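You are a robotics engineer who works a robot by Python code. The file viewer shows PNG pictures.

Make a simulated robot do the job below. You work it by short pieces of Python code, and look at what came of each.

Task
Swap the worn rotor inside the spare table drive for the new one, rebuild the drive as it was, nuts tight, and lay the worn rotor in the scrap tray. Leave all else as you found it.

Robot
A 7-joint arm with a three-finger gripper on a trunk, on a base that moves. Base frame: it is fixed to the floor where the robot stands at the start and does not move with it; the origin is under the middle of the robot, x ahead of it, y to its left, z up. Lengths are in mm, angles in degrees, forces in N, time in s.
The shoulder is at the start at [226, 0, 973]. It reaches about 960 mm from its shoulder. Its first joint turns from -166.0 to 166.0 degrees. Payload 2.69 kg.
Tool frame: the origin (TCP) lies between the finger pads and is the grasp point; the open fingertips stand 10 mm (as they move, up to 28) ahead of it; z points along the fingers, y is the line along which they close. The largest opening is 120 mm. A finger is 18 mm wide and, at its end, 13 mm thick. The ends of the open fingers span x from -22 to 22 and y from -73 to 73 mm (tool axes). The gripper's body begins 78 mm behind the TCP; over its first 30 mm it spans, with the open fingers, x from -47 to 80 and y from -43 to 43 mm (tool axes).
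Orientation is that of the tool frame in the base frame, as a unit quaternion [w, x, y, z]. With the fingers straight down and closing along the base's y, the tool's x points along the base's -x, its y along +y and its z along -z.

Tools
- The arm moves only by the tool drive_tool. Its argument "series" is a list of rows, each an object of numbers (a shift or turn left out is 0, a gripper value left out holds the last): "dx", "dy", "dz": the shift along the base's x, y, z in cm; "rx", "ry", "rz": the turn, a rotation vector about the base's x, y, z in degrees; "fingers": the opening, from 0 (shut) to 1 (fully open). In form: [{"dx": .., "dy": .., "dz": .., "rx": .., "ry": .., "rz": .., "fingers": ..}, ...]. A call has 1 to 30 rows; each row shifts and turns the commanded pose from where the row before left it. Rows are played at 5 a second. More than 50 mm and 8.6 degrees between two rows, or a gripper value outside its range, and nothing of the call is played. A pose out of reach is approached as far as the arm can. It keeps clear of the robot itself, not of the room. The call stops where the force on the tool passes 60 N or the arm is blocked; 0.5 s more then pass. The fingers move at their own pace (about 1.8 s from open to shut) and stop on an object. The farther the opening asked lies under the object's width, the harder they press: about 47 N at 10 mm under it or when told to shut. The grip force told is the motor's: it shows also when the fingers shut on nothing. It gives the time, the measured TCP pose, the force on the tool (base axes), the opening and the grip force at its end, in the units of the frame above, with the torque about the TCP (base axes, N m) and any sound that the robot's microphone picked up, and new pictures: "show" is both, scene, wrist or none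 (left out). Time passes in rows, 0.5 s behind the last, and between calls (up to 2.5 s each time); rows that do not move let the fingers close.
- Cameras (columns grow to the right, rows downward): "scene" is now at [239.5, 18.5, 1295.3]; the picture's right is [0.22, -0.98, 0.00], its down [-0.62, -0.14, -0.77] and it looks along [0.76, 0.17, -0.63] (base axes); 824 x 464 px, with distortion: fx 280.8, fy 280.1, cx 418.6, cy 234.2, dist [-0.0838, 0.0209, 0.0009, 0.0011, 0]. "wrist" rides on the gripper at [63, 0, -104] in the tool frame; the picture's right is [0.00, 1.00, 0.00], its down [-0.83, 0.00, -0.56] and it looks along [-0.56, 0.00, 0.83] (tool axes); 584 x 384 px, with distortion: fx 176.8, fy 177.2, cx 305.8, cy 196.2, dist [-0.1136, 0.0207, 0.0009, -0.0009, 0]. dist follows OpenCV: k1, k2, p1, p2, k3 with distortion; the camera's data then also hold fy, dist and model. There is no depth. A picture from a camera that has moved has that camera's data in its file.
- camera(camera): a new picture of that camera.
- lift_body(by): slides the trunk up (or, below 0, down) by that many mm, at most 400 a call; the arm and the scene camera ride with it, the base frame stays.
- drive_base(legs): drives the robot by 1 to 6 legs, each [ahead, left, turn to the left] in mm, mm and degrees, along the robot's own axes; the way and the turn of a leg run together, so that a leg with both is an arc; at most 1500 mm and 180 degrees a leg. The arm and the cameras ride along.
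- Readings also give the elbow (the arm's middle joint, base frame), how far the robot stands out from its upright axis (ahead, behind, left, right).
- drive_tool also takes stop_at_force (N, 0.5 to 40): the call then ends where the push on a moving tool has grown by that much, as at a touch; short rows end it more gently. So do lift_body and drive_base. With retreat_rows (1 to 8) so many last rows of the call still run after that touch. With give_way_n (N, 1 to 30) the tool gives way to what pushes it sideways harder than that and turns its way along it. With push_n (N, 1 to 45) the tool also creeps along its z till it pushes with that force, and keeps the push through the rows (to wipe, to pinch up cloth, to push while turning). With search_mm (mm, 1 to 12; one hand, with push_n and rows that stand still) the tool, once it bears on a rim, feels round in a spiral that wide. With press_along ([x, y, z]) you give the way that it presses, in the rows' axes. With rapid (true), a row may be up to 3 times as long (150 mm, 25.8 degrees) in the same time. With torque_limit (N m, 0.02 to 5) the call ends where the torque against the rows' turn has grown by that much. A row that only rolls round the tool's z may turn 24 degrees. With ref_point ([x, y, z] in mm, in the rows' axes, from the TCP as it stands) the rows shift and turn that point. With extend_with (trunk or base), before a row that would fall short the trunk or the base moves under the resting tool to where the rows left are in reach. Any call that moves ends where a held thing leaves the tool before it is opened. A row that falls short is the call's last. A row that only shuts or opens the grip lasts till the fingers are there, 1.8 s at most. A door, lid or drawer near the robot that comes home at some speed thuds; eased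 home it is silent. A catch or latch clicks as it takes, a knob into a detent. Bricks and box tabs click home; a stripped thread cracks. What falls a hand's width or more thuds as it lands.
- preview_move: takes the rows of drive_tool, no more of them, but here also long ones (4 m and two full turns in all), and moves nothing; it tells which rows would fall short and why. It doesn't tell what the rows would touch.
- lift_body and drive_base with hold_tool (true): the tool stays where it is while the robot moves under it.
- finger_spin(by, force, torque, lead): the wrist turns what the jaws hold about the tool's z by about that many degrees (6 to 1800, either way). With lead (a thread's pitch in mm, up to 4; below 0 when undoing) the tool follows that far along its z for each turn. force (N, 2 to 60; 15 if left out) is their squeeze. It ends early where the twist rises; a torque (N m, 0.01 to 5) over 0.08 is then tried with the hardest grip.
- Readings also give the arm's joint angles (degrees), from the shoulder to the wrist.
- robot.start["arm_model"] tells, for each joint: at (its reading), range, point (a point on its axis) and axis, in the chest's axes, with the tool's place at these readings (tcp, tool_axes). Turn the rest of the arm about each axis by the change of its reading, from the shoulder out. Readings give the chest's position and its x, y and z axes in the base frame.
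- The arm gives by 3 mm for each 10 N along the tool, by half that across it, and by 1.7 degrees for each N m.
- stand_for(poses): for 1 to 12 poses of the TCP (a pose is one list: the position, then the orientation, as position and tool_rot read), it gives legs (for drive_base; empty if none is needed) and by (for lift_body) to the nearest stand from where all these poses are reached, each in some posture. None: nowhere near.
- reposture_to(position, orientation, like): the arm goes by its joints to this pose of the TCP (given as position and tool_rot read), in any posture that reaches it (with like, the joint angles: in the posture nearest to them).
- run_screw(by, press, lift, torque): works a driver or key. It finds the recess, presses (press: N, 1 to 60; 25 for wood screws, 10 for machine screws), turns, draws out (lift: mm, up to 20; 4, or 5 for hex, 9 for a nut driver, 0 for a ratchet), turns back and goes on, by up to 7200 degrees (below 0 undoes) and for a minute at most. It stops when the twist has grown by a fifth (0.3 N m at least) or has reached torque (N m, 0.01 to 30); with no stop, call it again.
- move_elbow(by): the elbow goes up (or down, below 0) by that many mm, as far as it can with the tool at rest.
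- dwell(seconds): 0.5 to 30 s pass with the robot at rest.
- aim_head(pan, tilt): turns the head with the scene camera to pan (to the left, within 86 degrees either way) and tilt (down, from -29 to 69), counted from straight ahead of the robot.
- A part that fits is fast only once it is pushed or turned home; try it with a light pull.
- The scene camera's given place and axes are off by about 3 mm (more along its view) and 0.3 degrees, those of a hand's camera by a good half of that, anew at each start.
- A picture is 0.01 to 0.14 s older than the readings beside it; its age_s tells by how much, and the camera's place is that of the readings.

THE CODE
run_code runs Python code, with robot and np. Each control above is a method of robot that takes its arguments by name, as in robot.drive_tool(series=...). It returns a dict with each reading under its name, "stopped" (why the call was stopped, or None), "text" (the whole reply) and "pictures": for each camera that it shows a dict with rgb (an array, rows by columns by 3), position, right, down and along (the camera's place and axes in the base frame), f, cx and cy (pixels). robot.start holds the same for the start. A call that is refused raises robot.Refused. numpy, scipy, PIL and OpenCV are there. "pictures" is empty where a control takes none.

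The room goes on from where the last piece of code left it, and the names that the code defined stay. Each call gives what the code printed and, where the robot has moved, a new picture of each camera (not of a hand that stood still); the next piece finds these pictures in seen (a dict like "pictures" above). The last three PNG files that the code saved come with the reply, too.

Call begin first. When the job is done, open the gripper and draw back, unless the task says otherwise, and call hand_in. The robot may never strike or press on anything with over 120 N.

Request:
begin()

```text
The code runs in /workdir/runs/start0.
time: 0.0
position: [557.5, -136.3, 1036.8]
tool_rot: [-0.001, 0.0, 1.0, 0.0]
contact_force: [-0.2, 0.9, 0.2]
wrist_torque: [-0.02, 0.0, -0.01]
grip_width: 120.0
grasp_force: 0.1
joint angles: [-40.5, 112.3, 56.1, 110.9, 55.0, 110.3, 96.3]
elbow: [493.5, 187.8, 1126.6]
trunk travel left (down, up): [-550.0, 63.0]
robot x, y, heading: [-2.3, -0.1, 0.2]
stands out: [605.0, 306.0, 306.0, 306.0]
chest position: [125.7, 0.5, 973.2]
chest axes: [[1.0, 0.0, 0.0], [0.0, 1.0, 0.0], [0.0, 0.0, 1.0]]
head pan, tilt: [12.5, 39.3]
at 0 s; pictures: scene, wrist
```

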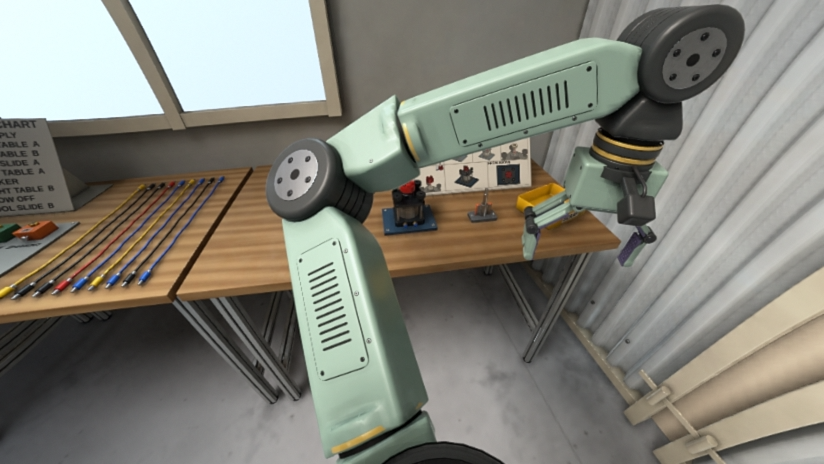

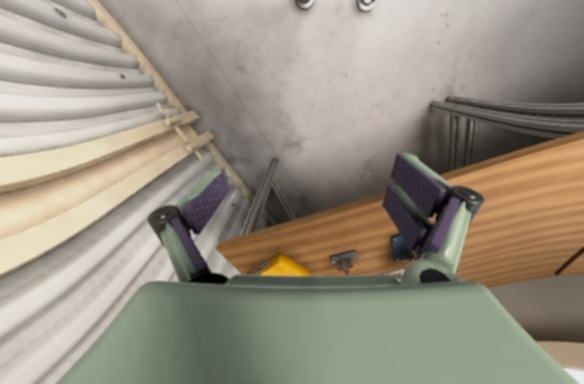

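```python
import os, json
from PIL import Image
print(os.getcwd())
for k,v in robot.start.items():
    if k!='pictures': print(k, v)
p=robot.start['pictures']
for c in p:
    print(c,{k:v for k,v in p[c].items() if k!='rgb'})
im=Image.fromarray(p['scene']['rgb']).crop((340,120,640,280)).resize((1500,800),Image.LANCZOS); im.save('a.png')
```

```text
/workdir/runs/start0
stopped None
text time: 0.0
position: [557.5, -136.3, 1036.8]
tool_rot: [-0.001, 0.0, 1.0, 0.0]
contact_force: [-0.2, 0.9, 0.2]
wrist_torque: [-0.02, 0.0, -0.01]
grip_width: 120.0
grasp_force: 0.1
joint angles: [-40.5, 112.3, 56.1, 110.9, 55.0, 110.3, 96.3]
elbow: [493.5, 187.8, 1126.6]
trunk travel left (down, up): [-550.0, 63.0]
robot x, y, heading: [-2.3, -0.1, 0.2]
stands out: [605.0, 306.0, 306.0, 306.0]
chest position: [125.7, 0.5, 973.2]
chest axes: [[1.0, 0.0, 0.0], [0.0, 1.0, 0.0], [0.0, 0.0, 1.0]]
head pan, tilt: [12.5, 39.3]
time 0.0
position [557.5, -136.3, 1036.8]
tool_rot [-0.001, 0.0, 1.0, 0.0]
contact_force [-0.2, 0.9, 0.2]
wrist_torque [-0.02, 0.0, -0.01]
grip_width 120.0
grasp_force 0.1
joint angles [-40.5, 112.3, 56.1, 110.9, 55.0, 110.3, 96.3]
elbow [493.5, 187.8, 1126.6]
trunk travel left (down, up) [-550.0, 63.0]
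robot x, y, heading [-2.3, -0.1, 0.2]
stands out [605.0, 306.0, 306.0, 306.0]
chest position [125.7, 0.5, 973.2]
chest axes [[1.0, 0.0, 0.0], [0.0, 1.0, 0.0], [0.0, 0.0, 1.0]]
head pan, tilt [12.5, 39.3]
arm_model {'at': [-40.52, 112.26, 56.09, 110.92, 54.99, 110.28, 96.31], 'range': [[-164.0, 164.0], [-66.0, 124.0], [-147.0, 147.0], [2.0, 147.0], [-164.0, 164.0], [-115.0, 115.0], [-172.0, 172.0]], 'point': [[100.0, 0.0, 100.0], [100.0, 0.0, 0.0], [176.0, 64.9, 40.9], [366.6, 189.4, 154.6], [406.4, 92.1, 213.5], [431.5, -136.1, 298.5], [431.5, -136.1, 228.5]], 'axis': [[0.0, 0.0, -1.0], [0.6498, -0.7601, 0.0], [0.7035, 0.6013, 0.3788], [0.6014, -0.2197, -0.7681], [0.1025, -0.9322, 0.347], [0.994, 0.1094, 0.0], [0.0001, -0.0004, -1.0]], 'slides': [False, False, False, False, False, False, False], 'tcp': [431.5, -136.2, 63.1], 'tool_axes': [[-1.0, 0.0005, -0.0001], [0.0005, 1.0, -0.0004], [0.0001, -0.0004, -1.0]]}
scene {'position': array([ 239.5,   18.5, 1295.3]), 'right': array([ 0.216 , -0.9764,  0.    ]), 'down': array([-0.6187, -0.1369, -0.7736]), 'along': array([ 0.7554,  0.1671, -0.6337]), 'f': 280.8, 'cx': 418.6, 'cy': 234.2, 'fy': 280.1, 'dist': array([-0.0838,  0.0209,  0.0009,  0.0011,  0.    ]), 'model': 'radial', 'age_s': 0.018}
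wrist {'position': array([ 495.3, -136.1, 1139.8]), 'right': array([-4.3e-03,  1.0e+00,  7.0e-04]), 'down': array([0.8314, 0.0032, 0.5556]), 'along': array([ 0.5556,  0.0029, -0.8314]), 'f': 176.8, 'cx': 305.8, 'cy': 196.2, 'fy': 177.2, 'dist': array([-0.1136,  0.0207,  0.0009, -0.0009,  0.    ]), 'model': 'radial', 'age_s': 0.027}
at 0 s; pictures: a.png
```

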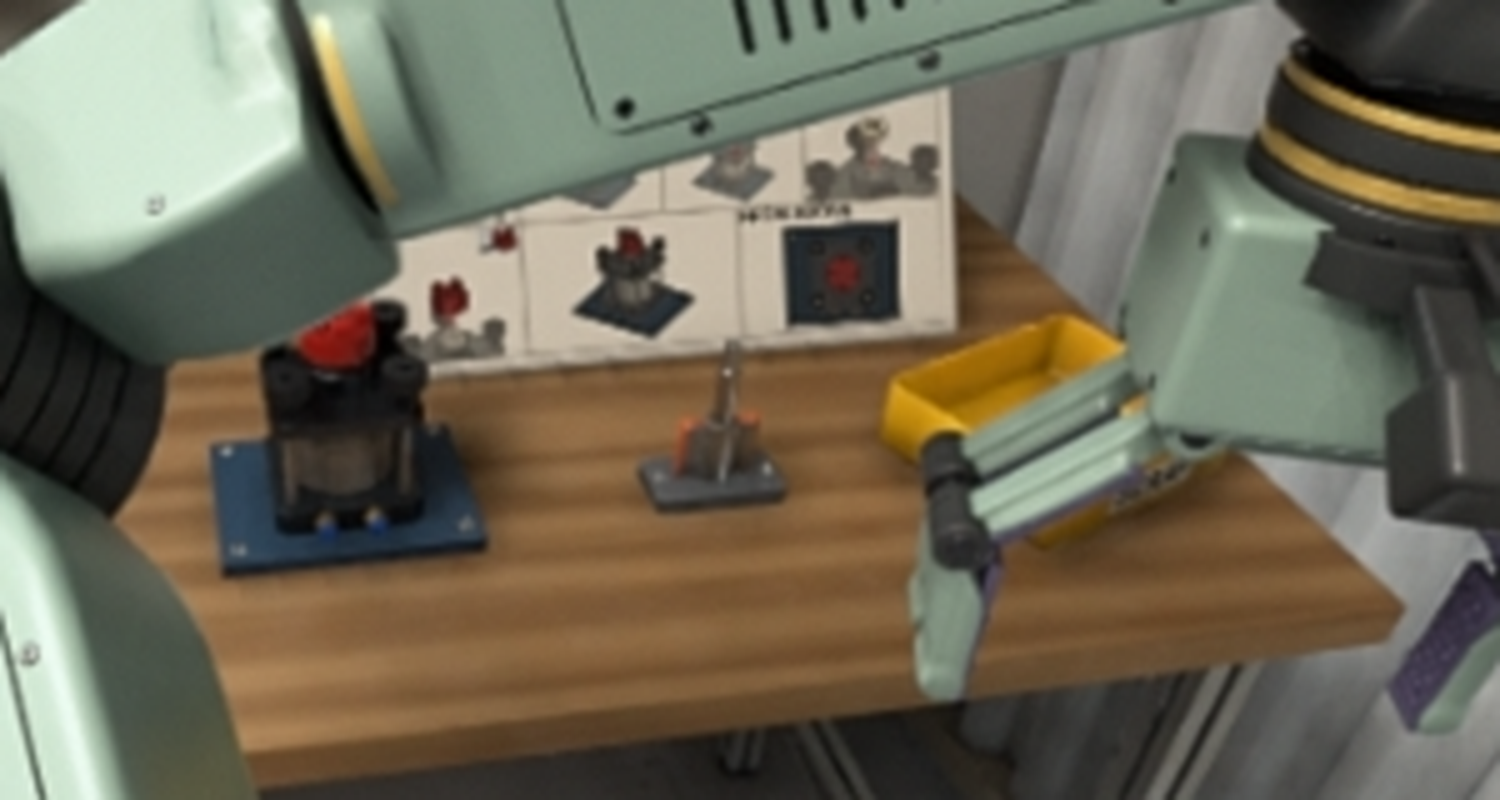

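```python
import cv2
from scipy.spatial.transform import Rotation as Rot
np.set_printoptions(precision=2,suppress=True,linewidth=150)
def K(p): return np.array([[p['f'],0,p['cx']],[0,p['fy'],p['cy']],[0,0,1]])
def Rc(p):
    R=np.array([p['right'],p['down'],p['along']]).T
    u,s,vt=np.linalg.svd(R); return u@vt
def ray(p,u,v):
    n=cv2.undistortPointsIter(np.array([[[u,v]]],float),K(p),np.array(p['dist']),None,None,(3,100,1e-9))[0,0]
    d=Rc(p)@np.array([n[0],n[1],1]); return d/np.linalg.norm(d)
def onz(p,u,v,z):
    d=ray(p,u,v); o=np.array(p['position']); return o+d*(z-o[2])/d[2]
def proj(p,X):
    X=np.atleast_2d(np.array(X,float)); c=(X-np.array(p['position']))@Rc(p)
    return cv2.projectPoints(c.reshape(-1,1,3),np.zeros(3),np.zeros(3),K(p),np.array(p['dist']))[0].reshape(-1,2)
def tri(obs):
    A=np.zeros((3,3));b=np.zeros(3)
    for p,u,v in obs:
        d=ray(p,u,v);M=np.eye(3)-np.outer(d,d);A+=M;b+=M@np.array(p['position'])
    X=np.linalg.solve(A,b)
    return X,[np.round(proj(p,X)[0]-[u,v],1).tolist() for p,u,v in obs]
def crop(p,x0,y0,x1,y1,s,name,grid=True):
    im=cv2.resize(p['rgb'][y0:y1,x0:x1],None,fx=s,fy=s,interpolation=cv2.INTER_CUBIC).copy()
    if grid:
        st=10 if s>=6 else 20
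        for x in range((x0//st+1)*st,x1,st):
            X=int((x-x0+.5)*s); cv2.line(im,(X,0),(X,8),(255,255,0),1); cv2.putText(im,str(x),(X-12,20),0,.4,(255,255,0),1)
        for y in range((y0//st+1)*st,y1,st):
            Y=int((y-y0+.5)*s); cv2.line(im,(0,Y),(8,Y),(255,255,0),1); cv2.putText(im,str(y),(10,Y+4),0,.4,(255,255,0),1)
    Image.fromarray(im).save(name)
def info(r):
    print({k:r.get(k) for k in ['stopped','time','position','tool_rot','contact_force','wrist_torque','grip_width','grasp_force','joint angles']})
p0=robot.start['pictures']['scene']
for z in (720,750,800):
    print(z,[onz(p0,*q,z) for q in [(410,228),(482,218),(620,243),(175,296)]])
r=robot.move_elbow(by=-250); print(r['text'])
```

```text
720 [array([950.93, 205.16, 720.  ]), array([1060.65,  -26.71,  720.  ]), array([1022.64, -475.1 ,  720.  ]), array([529.65, 751.3 , 720.  ])]
750 [array([913.84, 195.42, 750.  ]), array([1017.83,  -24.35,  750.  ]), array([ 981.81, -449.36,  750.  ]), array([514.52, 713.09, 750.  ])]
800 [array([852. , 179.2, 800. ]), array([946.46, -20.42, 800.  ]), array([ 913.74, -406.46,  800.  ]), array([489.31, 649.4 , 800.  ])]
time: 0.9
position: [557.6, -136.2, 1036.6]
tool_rot: [-0.001, 0.0, 1.0, -0.001]
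contact_force: [0.5, 0.4, 0.5]
wrist_torque: [0.01, 0.04, -0.01]
grip_width: 120.0
grasp_force: 0.0
joint angles: [-36.9, 107.3, 53.2, 111.0, 57.7, 115.2, 92.7]
elbow: [510.5, 178.6, 1101.0]
out of reach, approached as far as the arm can: row 1
trunk travel left (down, up): [-550.0, 63.0]
robot x, y, heading: [-2.3, -0.1, 0.2]
stands out: [611.0, 306.0, 306.0, 306.0]
chest position: [125.8, 0.5, 973.6]
chest axes: [[1.0, 0.0, -0.0002], [0.0, 1.0, 0.0], [0.0002, 0.0, 1.0]]
head pan, tilt: [12.5, 39.3]
at 1 s; pictures: scene, wrist
```

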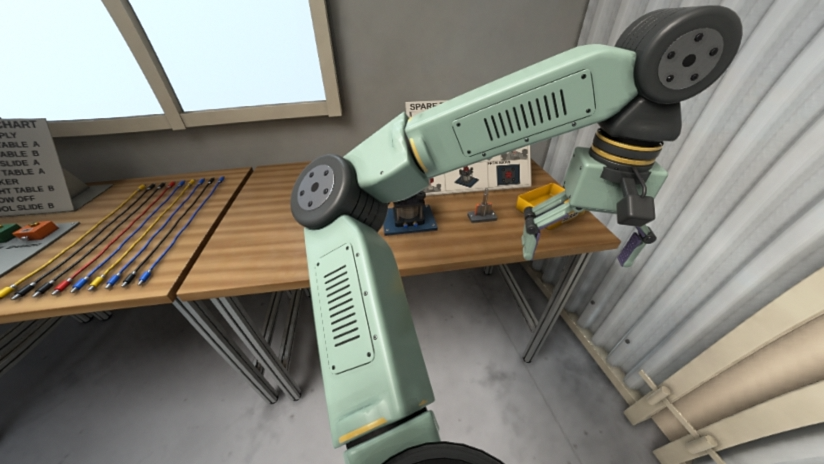

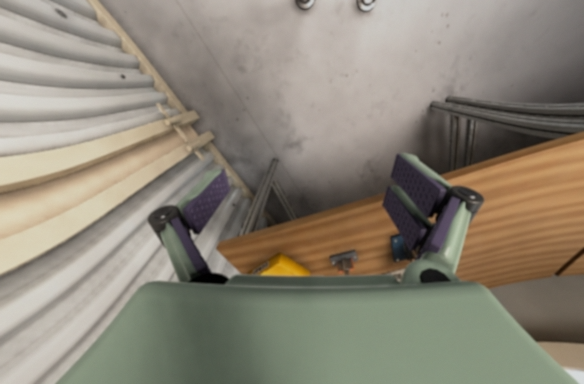

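```python
ps,pw=seen['scene'],seen['wrist']
print(tri([(ps,620,242),(pw,218,245)]))
print(tri([(ps,175,295),(pw,560,272)]))
print(tri([(ps,483,216),(pw,344,257)]))
crop(pw,200,200,440,300,6,'a.png')
crop(ps,370,90,640,280,5,'b.png')
```

```text
(array([ 753.81, -303.28,  920.69]), [[-0.5, -0.2], [-0.5, -0.1]])
(array([ 416.18,   44.23, 1158.  ]), [[259.8, -68.6], [-1356.0, 262.1]])
(array([926.51, -21.73, 818.15]), [[0.0, 1.0], [0.2, 1.1]])
at 1 s; pictures: a.png, b.png
```

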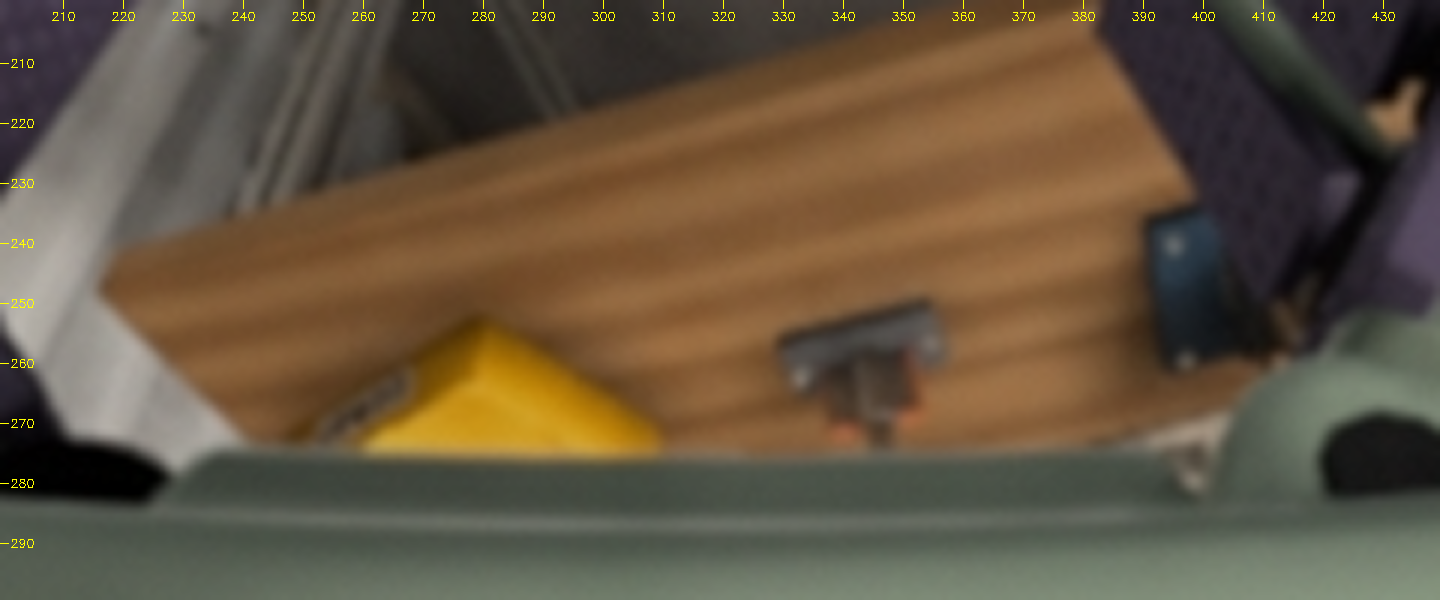

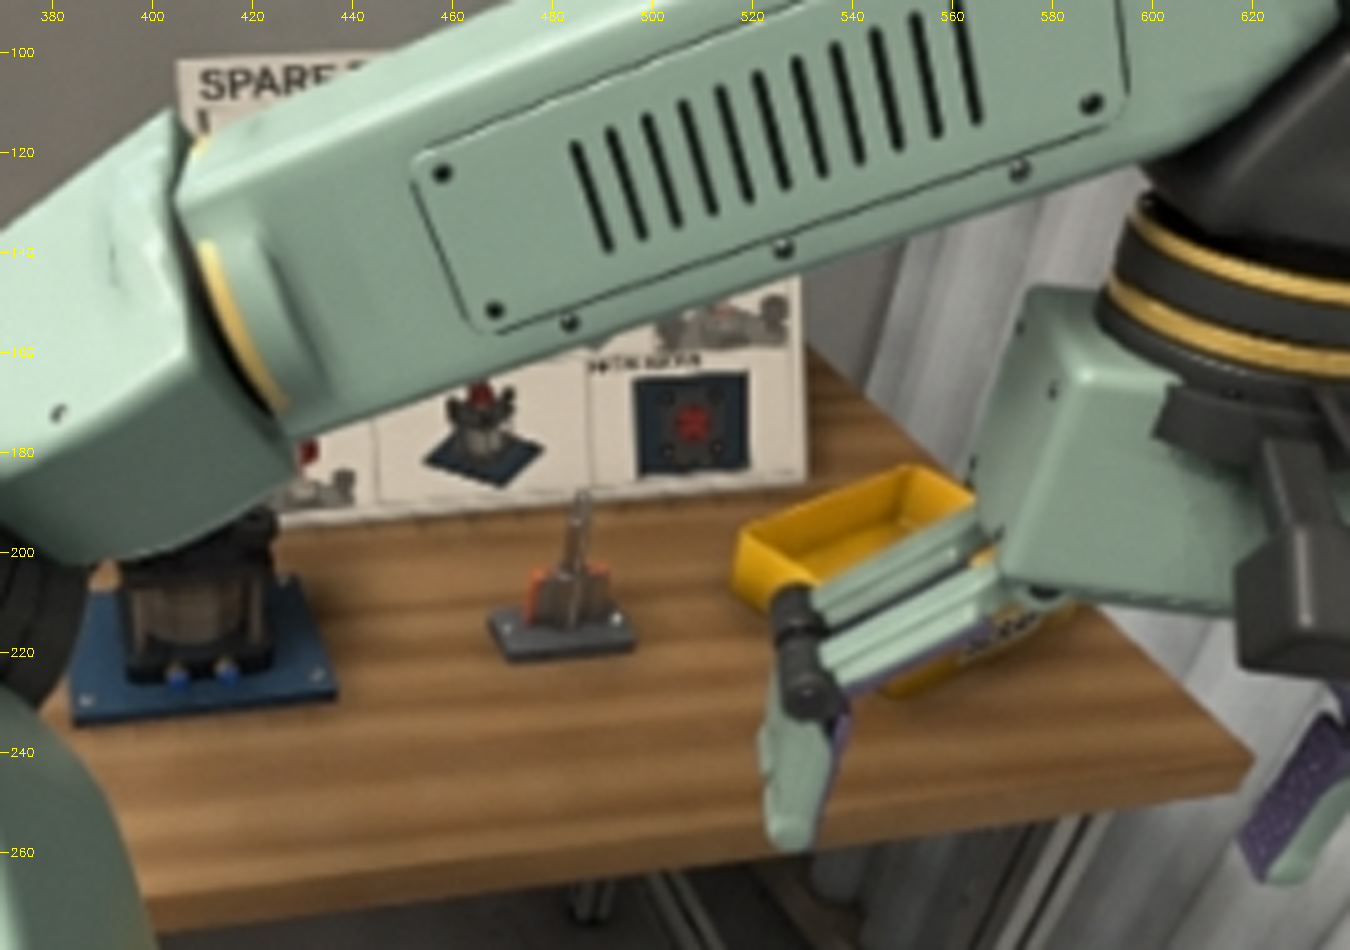

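```python
a=robot.aim_head(pan=-50,tilt=55); Image.fromarray(a['pictures']['scene']['rgb']).save('a.png')
b=robot.aim_head(pan=65,tilt=40); Image.fromarray(b['pictures']['scene']['rgb']).save('b.png')
r=robot.lift_body(by=60); info(r)
c=robot.aim_head(pan=0,tilt=45)
```

```text
{'stopped': None, 'time': 6.2, 'position': [558.8, -135.7, 1095.1], 'tool_rot': [-0.001, 0.0, 1.0, 0.0], 'contact_force': [-0.3, -0.3, 0.1], 'wrist_torque': [-0.01, 0.01, 0.05], 'grip_width': 120.0, 'grasp_force': 0.0, 'joint angles': [-36.9, 107.5, 53.3, 110.8, 57.6, 115.2, 92.8]}
at 8 s; pictures: scene, wrist, a.png, b.png
```

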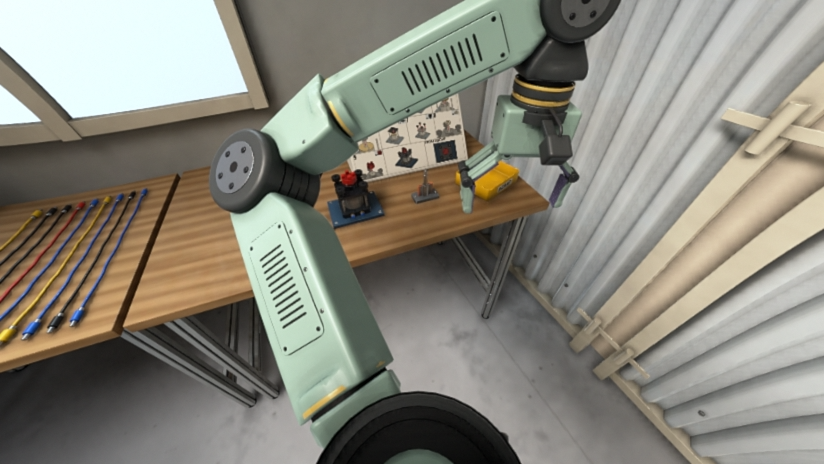

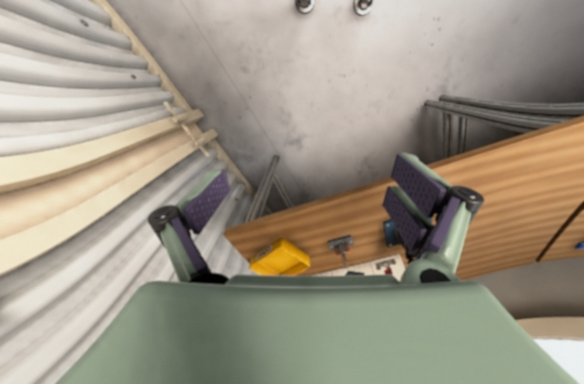

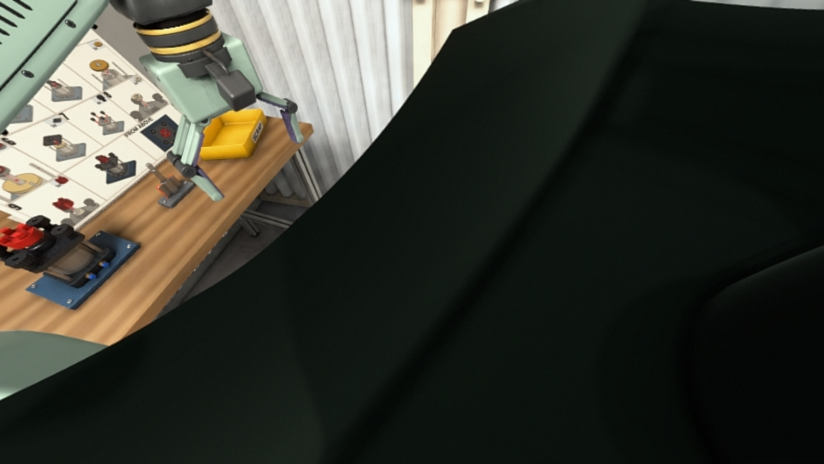

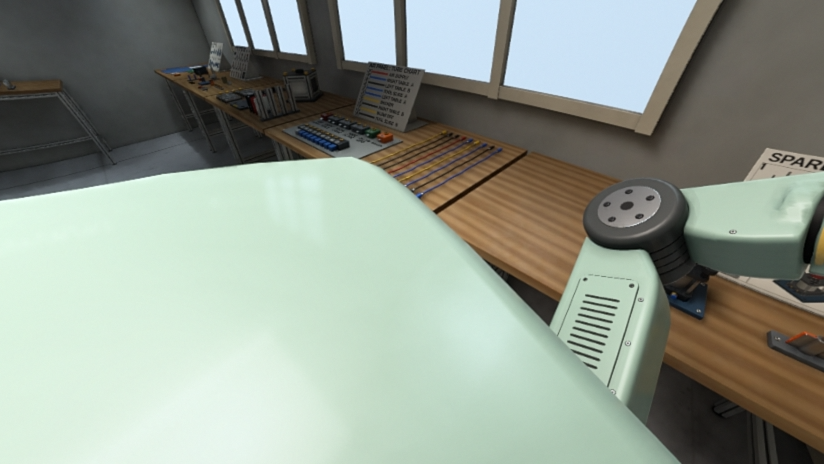

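```python
ps2=seen['scene'];pw2=seen['wrist']
for q in [(575,348),(598,376),(690,460),(515,275),(485,318),(250,405)]: print(q,onz(ps2,*q,0))
print(tri([(ps,620,242),(pw,216,247),(ps2,550,203),(pw2,223,232)]))
print(tri([(ps,175,296),(ps2,124,328)]))
print(tri([(ps,252,168),(ps2,179,174),(b['pictures']['scene'],527,151)]))
AM=robot.start['arm_model']
def fk(q,full=False):
    R=np.eye(3);t=np.zeros(3);pts=[]
    for i in range(7):
        a=np.array(AM['axis'][i]);a=a/np.linalg.norm(a);P=np.array(AM['point'][i])
        pts.append(R@P+t)
        Ri=Rot.from_rotvec(a*np.radians(q[i]-AM['at'][i])).as_matrix()
        t=R@(P-Ri@P)+t;R=R@Ri
    T=R@np.array(AM['tcp'])+t; RT=R@np.array(AM['tool_axes']).T
    return (T,RT,np.array(pts)) if full else (T,RT)
print(fk(r['joint angles'],True), np.array(r['position'])-r['chest position'])
print(fk([0]*7,True))
```

```text
(575, 348) [ 784.45 -771.76    0.  ]
(598, 376) [ 648.21 -832.21    0.  ]
(690, 460) [  326.52 -1063.88    -0.  ]
(515, 275) [1235.5  -574.11    0.  ]
(485, 318) [ 956.11 -348.37    0.  ]
(250, 405) [526.07 736.35   0.  ]
(array([ 862.77, -375.35,  840.98]), [[1.0, 0.1], [-0.9, 1.5], [-1.6, 1.5], [-0.0, 0.1]])
(array([477.69, 615.36, 826.55]), [[0.8, -0.5], [-0.8, 0.7]])
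(array([1148.45,  958.04,  775.37]), [[0.1, -0.2], [-1.3, -0.6], [0.2, 1.0]])
(array([ 431.67, -136.15,   63.39]), array([[-1., -0., -0.],
       [-0.,  1., -0.],
       [ 0., -0., -1.]]), array([[ 100.  ,    0.  ,  100.  ],
       [ 100.  ,    0.  ,    0.  ],
       [ 182.38,   61.8 ,   32.47],
       [ 386.45,  179.76,  128.37],
       [ 421.05,   85.12,  194.45],
       [ 432.06, -136.07,  298.79],
       [ 431.95, -136.06,  228.79]])) [ 433.2 -134.9   63.2]
(array([  99.88,   -0.15, -955.44]), array([[-1., -0., -0.],
       [-0.,  1., -0.],
       [ 0., -0., -1.]]), array([[ 100.  ,    0.  ,  100.  ],
       [ 100.  ,    0.  ,    0.  ],
       [  99.99,   -0.05, -107.99],
       [ 135.22,   -0.01, -360.01],
       [  99.94,   -0.09, -475.23],
       [  99.88,   -0.09, -720.04],
       [  99.9 ,   -0.1 , -790.04]]))
at 8 s; pictures: none, as the robot has not moved
```

```python
r=robot.drive_base(legs=[[225,-104,0],[0,0,21.5]]); print(r['text'])
c=robot.aim_head(pan=0,tilt=35)
```

```text
time: 11.1
position: [793.3, -25.3, 1095.8]
tool_rot: [0.0, -0.187, 0.982, 0.0]
contact_force: [0.8, 0.5, -0.6]
wrist_torque: [0.01, 0.03, 0.01]
grip_width: 120.0
grasp_force: 0.0
joint angles: [-36.9, 107.5, 53.2, 110.8, 57.6, 115.2, 92.8]
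elbow: [636.0, 247.8, 1160.0]
trunk travel left (down, up): [-609.0, 5.0]
robot x, y, heading: [222.0, -103.0, 21.5]
stands out: [610.0, 306.0, 306.0, 306.0]
chest position: [341.7, -57.2, 1033.0]
chest axes: [[0.9302, 0.367, 0.0], [-0.367, 0.9302, -0.0001], [0.0, 0.0001, 1.0]]
head pan, tilt: [0.0, 45.1]
at 12 s; pictures: scene, wrist
```

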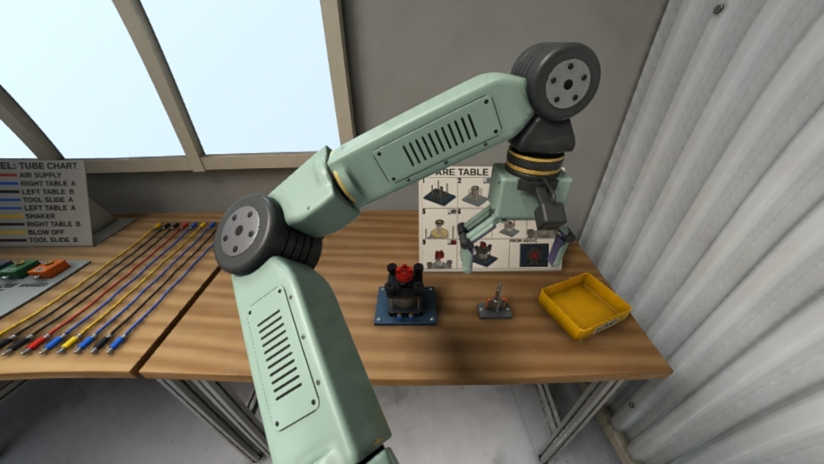

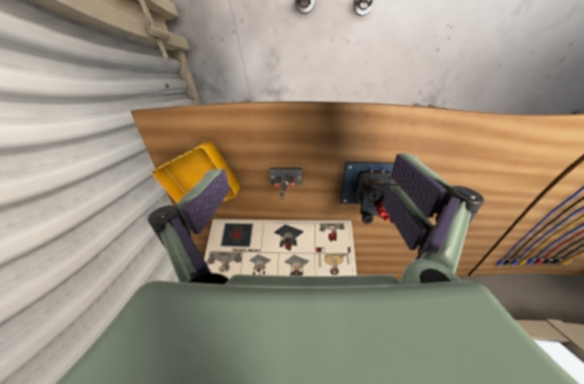

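```python
ps3=seen['scene'];pw3=seen['wrist']
crop(ps3,360,155,640,350,5,'a.png')
crop(pw3,140,130,420,290,5,'b.png')
```

```text
at 12 s; pictures: a.png, b.png
```

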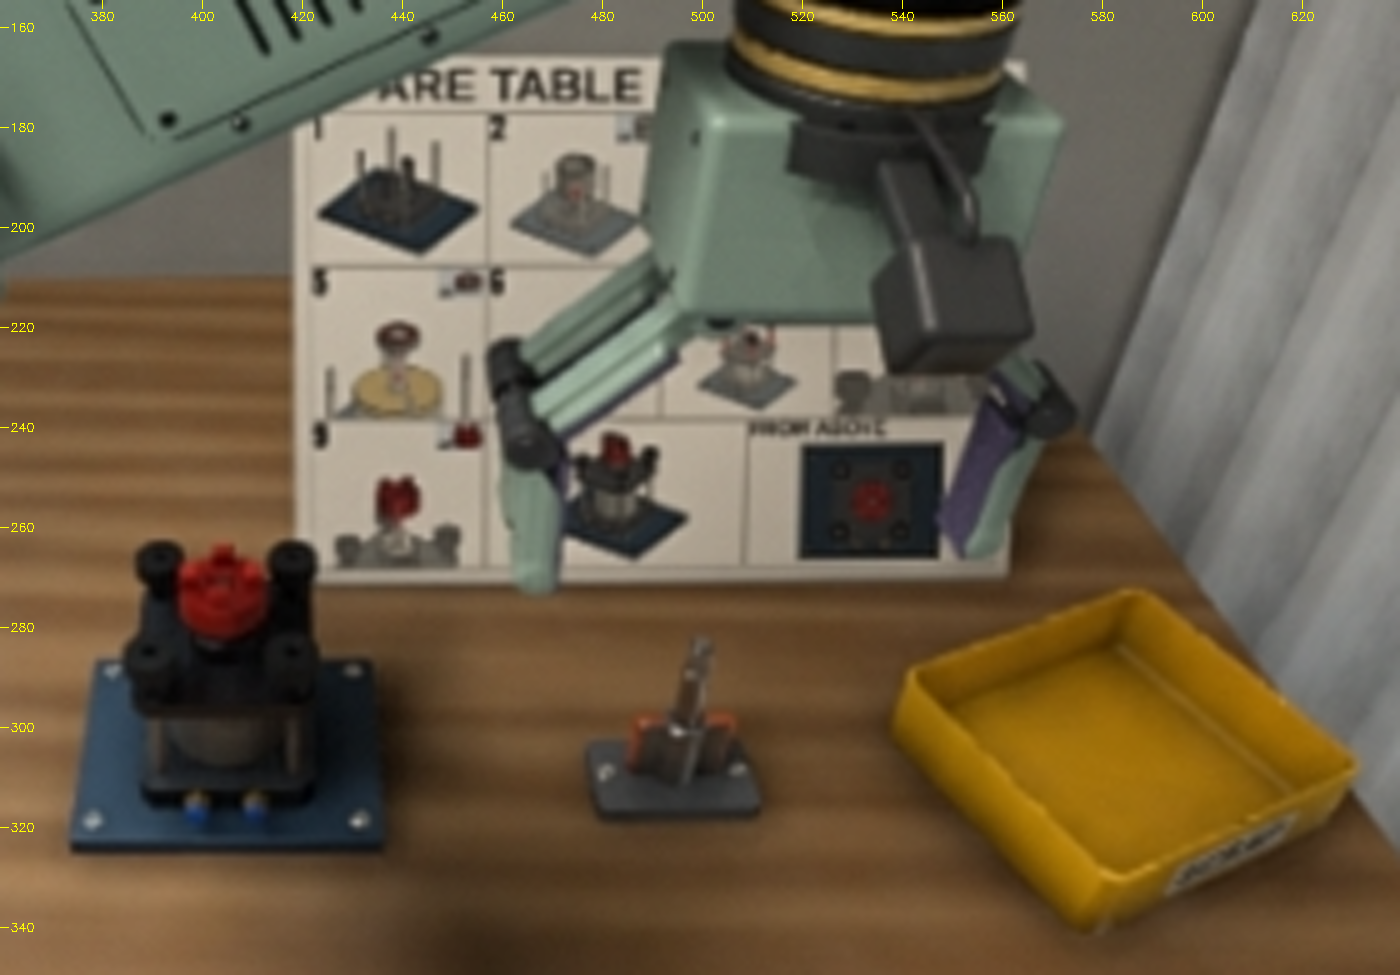

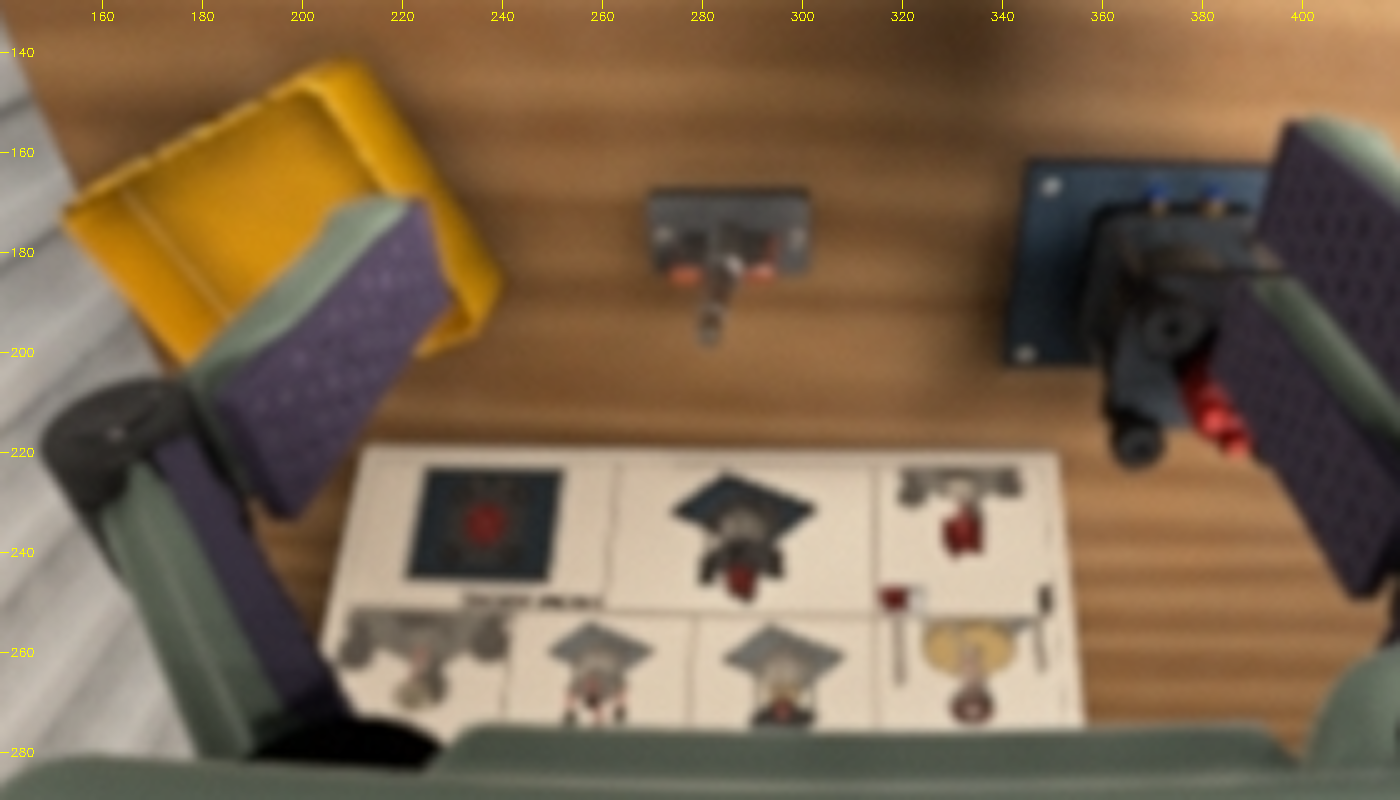

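```python
TH=21.5
RT=Rot.from_euler('z',TH,degrees=True).as_matrix()
def toT(X): return RT.T@np.array(X,float)
def toB(X): return RT@np.array(X,float)
def T2(obs):
    X,e=tri(obs); return toT(X),e
for n,s,w in [('plate FR screw',(431.5,318.3),(349.6,166.5)),('plate BR screw',(430.2,288.5),(344.5,200)),('stand L',(480.5,308.8),(299,176.7)),('stand R',(507.3,308.3),(272.2,176.3)),('rotor top',(499.5,283),(281.3,196)),
   ('card BR',(561,269.5),(212,219)),('nut FR',(418,285),(374,195)),('nut BR',(418,266.5),(366.5,218)),('tray R',(631,307),(152,172)),('tray F',(581,330),(201,145.5)),('tray L',(541.5,289),(234,196)),('corner',(673,371),(131,111))]:
    print(n,T2([(ps3,*s),(pw3,*w)]))
print(toT(r['position']),toT(r['chest position']))
```

```text
plate FR screw (array([ 834.26, -209.06,  825.62]), [[0.6, 0.7], [0.6, 0.7]])
plate BR screw (array([ 929.57, -209.03,  825.37]), [[0.5, 0.8], [0.5, 0.8]])
stand L (array([ 857.63, -326.65,  832.17]), [[0.4, 0.3], [0.4, 0.3]])
stand R (array([ 851.67, -387.89,  840.94]), [[0.3, 0.1], [0.2, 0.1]])
rotor top (array([ 851.35, -356.12,  923.88]), [[0.9, 0.6], [0.9, 0.7]])
card BR (array([ 967.34, -559.32,  858.51]), [[-0.4, 0.1], [-0.4, 0.1]])
nut FR (array([ 853.22, -177.1 ,  916.07]), [[0.4, 0.7], [0.4, 0.8]])
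nut BR (array([ 918.22, -177.19,  910.97]), [[0.4, 1.2], [0.6, 1.3]])
tray R (array([ 827.99, -667.66,  862.95]), [[-1.5, 1.0], [-1.8, 0.7]])
tray F (array([ 768.56, -519.95,  866.82]), [[-0.0, 0.0], [-0.0, 0.0]])
tray L (array([ 888.1 , -476.27,  867.46]), [[0.1, 0.0], [0.2, 0.0]])
corner (array([ 701.76, -709.29,  806.38]), [[-2.0, 0.8], [-2.2, 0.4]])
[ 728.83 -314.28 1095.8 ] [ 296.96 -178.45 1033.  ]
at 12 s; pictures: none, as the robot has not moved
```

```python
S={'r':c}
def q2R(q): return Rot.from_quat([q[1],q[2],q[3],q[0]]).as_matrix()
def R2q(R):
    q=Rot.from_matrix(R).as_quat(); return [q[3],q[0],q[1],q[2]]
def ori(yaw=0,pitch=0,roll=0):
    # tool down, pitched forward (fingers toward +x) by pitch, then yawed; base frame
    return (Rot.from_euler('z',TH+yaw,degrees=True)*Rot.from_euler('x',roll,degrees=True)*Rot.from_euler('y',-pitch,degrees=True)).as_matrix()@np.diag([-1.,1,-1])
def pos(): return toT(S['r']['position'])
def Rnow(): return q2R(S['r']['tool_rot'])
def st(r=None):
    r=r or S['r']
    Rt=RT.T@q2R(r['tool_rot'])
    yaw=np.degrees(np.arctan2(-Rt[0,1],Rt[1,1]))
    print('T',toT(r['position']),'yaw %.1f'%yaw,'z',np.round(Rt[:,2]*1000).astype(int),'F',toT(r['contact_force']),'M',toT(r['wrist_torque']),'w',r['grip_width'],'g',r['grasp_force'],'q',np.round(r['joint angles']).astype(int),'stop:',r['stopped'])
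    for l in r['text'].split('\n'):
        if not any(l.startswith(k) for k in ['time','position','tool_rot','contact_force','wrist_torque','grip_width','grasp_force','joint angles','elbow','trunk travel','robot x','stands out','chest ','head pan']): print('   !',l)
def rows_to(P=None,R=None,step=30,astep=6,f=None,P0=None,R0=None):
    P0=pos() if P0 is None else np.array(P0,float); R0=Rnow() if R0 is None else R0
    d=toB((P0 if P is None else np.array(P,float))-P0)
    rv=np.zeros(3) if R is None else Rot.from_matrix(R@R0.T).as_rotvec(degrees=True)
    n=int(max(1,np.ceil(np.linalg.norm(d)/step),np.ceil(np.linalg.norm(rv)/astep)))
    row=dict(dx=d[0]/n/10,dy=d[1]/n/10,dz=d[2]/n/10,rx=rv[0]/n,ry=rv[1]/n,rz=rv[2]/n)
    row={k:float(v) for k,v in row.items()}
    if f is not None: row['fingers']=float(f)
    return [dict(row) for _ in range(n)]
def run(rows,q=False,**kw):
    for i in range(0,len(rows),30):
        r=robot.drive_tool(series=rows[i:i+30],**kw); S['r']=r
        if r['stopped']: break
    if not q: st(r)
    return r
def go(P=None,R=None,step=30,astep=6,f=None,q=False,**kw):
    return run(rows_to(P,R,step,astep,f),q=q,**kw)
def prev(P=None,R=None):
    r=robot.preview_move(series=rows_to(P,R,100,20)); print(r['text'])
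def cam(n='wrist'):
    r=robot.camera(camera=n); return r['pictures'][n]
def show(p,name,s=3,box=None,flip=True,gain=1.0):
    x0,y0,x1,y1=box or (0,0,p['rgb'].shape[1],p['rgb'].shape[0])
    im=cv2.resize(p['rgb'][y0:y1,x0:x1],None,fx=s,fy=s,interpolation=cv2.INTER_CUBIC)
    if gain!=1: im=(255*(im/255.)**(1/gain)).astype(np.uint8)
    if flip: im=im[::-1,::-1]
    Image.fromarray(np.ascontiguousarray(im)).save(name)
prev([900,-390,1080],ori(0,45))
```

```text
every row is in reach
at 12 s; pictures: scene, wrist
```

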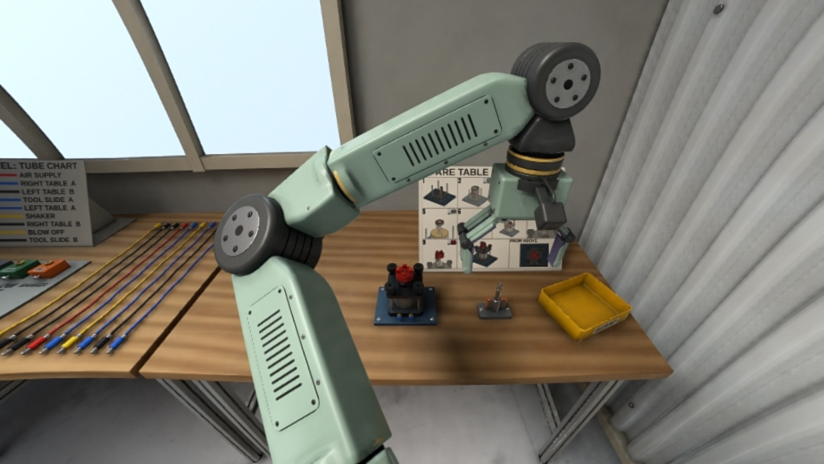

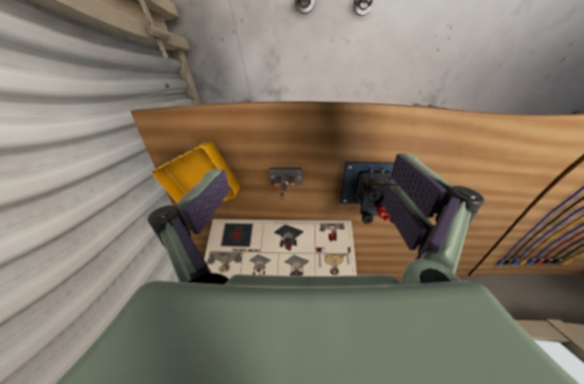

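```python
go([880,-390,1060],ori(0,35))
pw4=cam(); show(pw4,'a.png',3,(100,0,520,290))
```

```text
T [ 879.51 -389.87 1060.4 ] yaw -0.0 z [ 568    4 -823] F [0.02 0.32 1.2 ] M [-0.   -0.01  0.01] w 120.0 g 0.0 q [-30 112  70 111  97  96  98] stop: None
   ! joints allow a turn about the tool's z of: [70.0, -270.0]
at 14 s; pictures: scene, wrist, a.png
```

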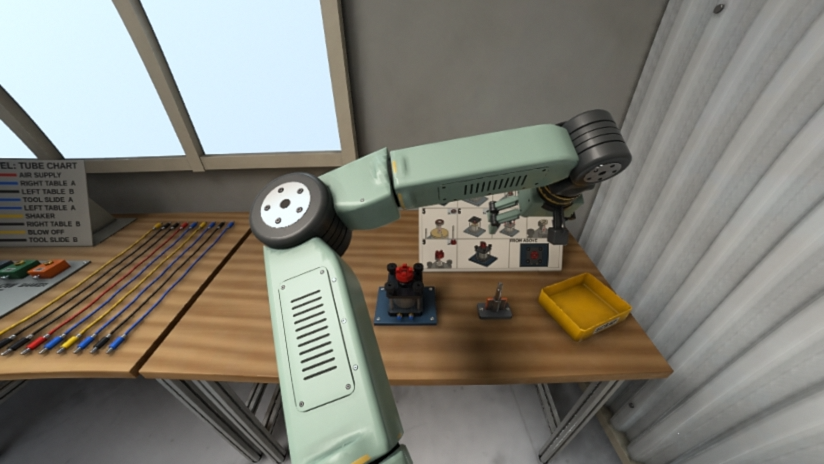

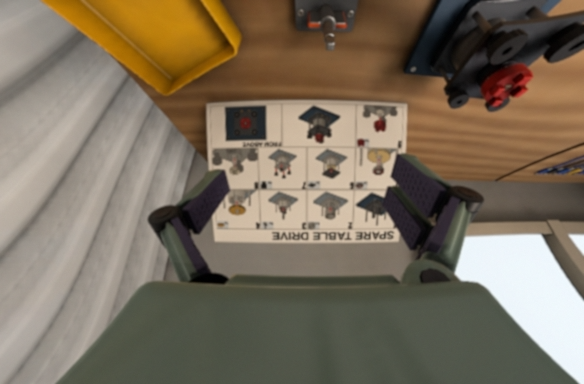

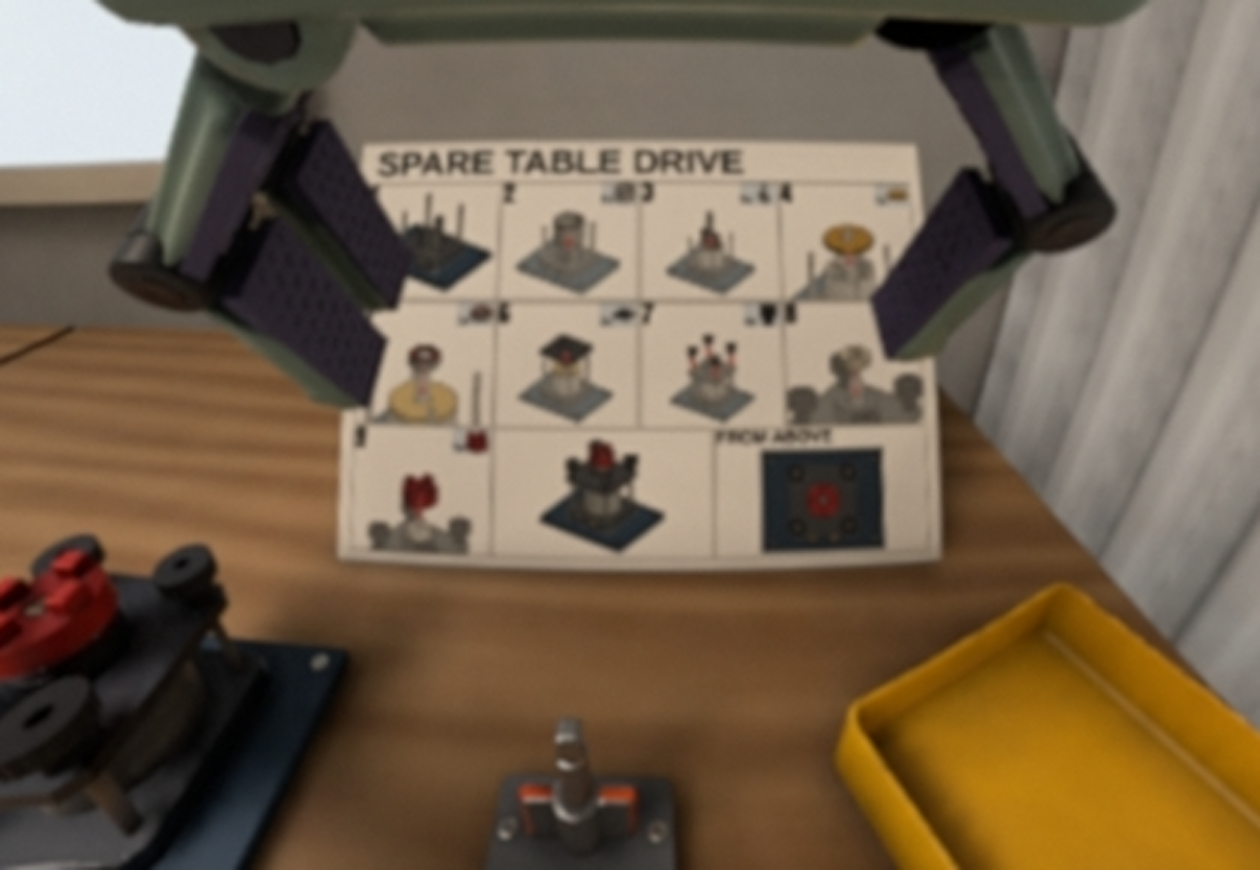

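```python
def U(x,y,box=(100,0,520,290),s=3): return (box[2]-0.5-x/s, box[3]-0.5-y/s)
print('BR',T2([(ps3,561,269.5),(pw3,212,219),(pw4,*U(941,558))]))
print('BL',T2([(ps3,418.5,271),(pw3,350.8,220),(pw4,*U(339,558))]))
print('TR',T2([(ps3,564,166.5),(pw4,*U(917,145))]))
print('rot top',T2([(ps3,499.5,283),(pw3,281.3,196),(pw4,*U(569,725))]))
print('plate BR screw',T2([(ps3,430.2,288.5),(pw3,344.5,200),(pw4,*U(320,660))]))
```

```text
BR (array([ 991.28, -575.6 ,  835.88]), [[-0.6, 0.3], [-0.0, 1.1], [-1.2, -1.3]])
BL (array([1013.17, -177.63,  809.87]), [[0.2, 0.9], [0.0, 1.0], [0.3, -0.1]])
TR (array([1193.62, -608.06, 1061.75]), [[0.4, 0.0], [0.5, -0.0]])
rot top (array([ 866.81, -361.47,  906.34]), [[0.3, 1.2], [-0.2, 2.2], [1.1, -1.9]])
plate BR screw (array([ 935.07, -208.54,  819.59]), [[0.2, 0.9], [0.0, 1.3], [0.5, -0.8]])
at 14 s; pictures: none, as the robot has not moved
```

```python
CAM=np.array([63,0,-104.])
def tcp_for_cam(C,R): return np.array(C,float)-RT.T@R@CAM
R=ori(0,27)
cardpics=[]
for y in (-290,-470):
    Cc=np.array([1010+0.487*200,y,815+0.873*200])+185*np.array([-0.873,0,0.487])
    go(tcp_for_cam(Cc,R),R,step=20,stop_at_force=8)
    cardpics.append(cam())
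show(cardpics[0],'a.png',4,(160,40,460,280),gain=1.3);show(cardpics[1],'b.png',4,(160,40,460,280),gain=1.3)
```

```text
T [1049.34 -289.96 1015.1 ] yaw -0.0 z [ 456   -7 -890] F [ 0.43 -0.28  0.2 ] M [ 0.    0.   -0.01] w 120.0 g 0.0 q [-31 104  77  83  99  88 128] stop: None
   ! joints allow a turn about the tool's z of: [40.0, -310.0]
T [1049.28 -471.04 1015.8 ] yaw -0.1 z [ 458    2 -889] F [-0.32  0.02 -0.3 ] M [ 0.03 -0.03  0.  ] w 120.0 g 0.2 q [ -5 106  83  64 102  89 122] stop: None
   ! joints allow a turn about the tool's z of: [50.0, -310.0]
at 30 s; pictures: scene, wrist, a.png, b.png
```

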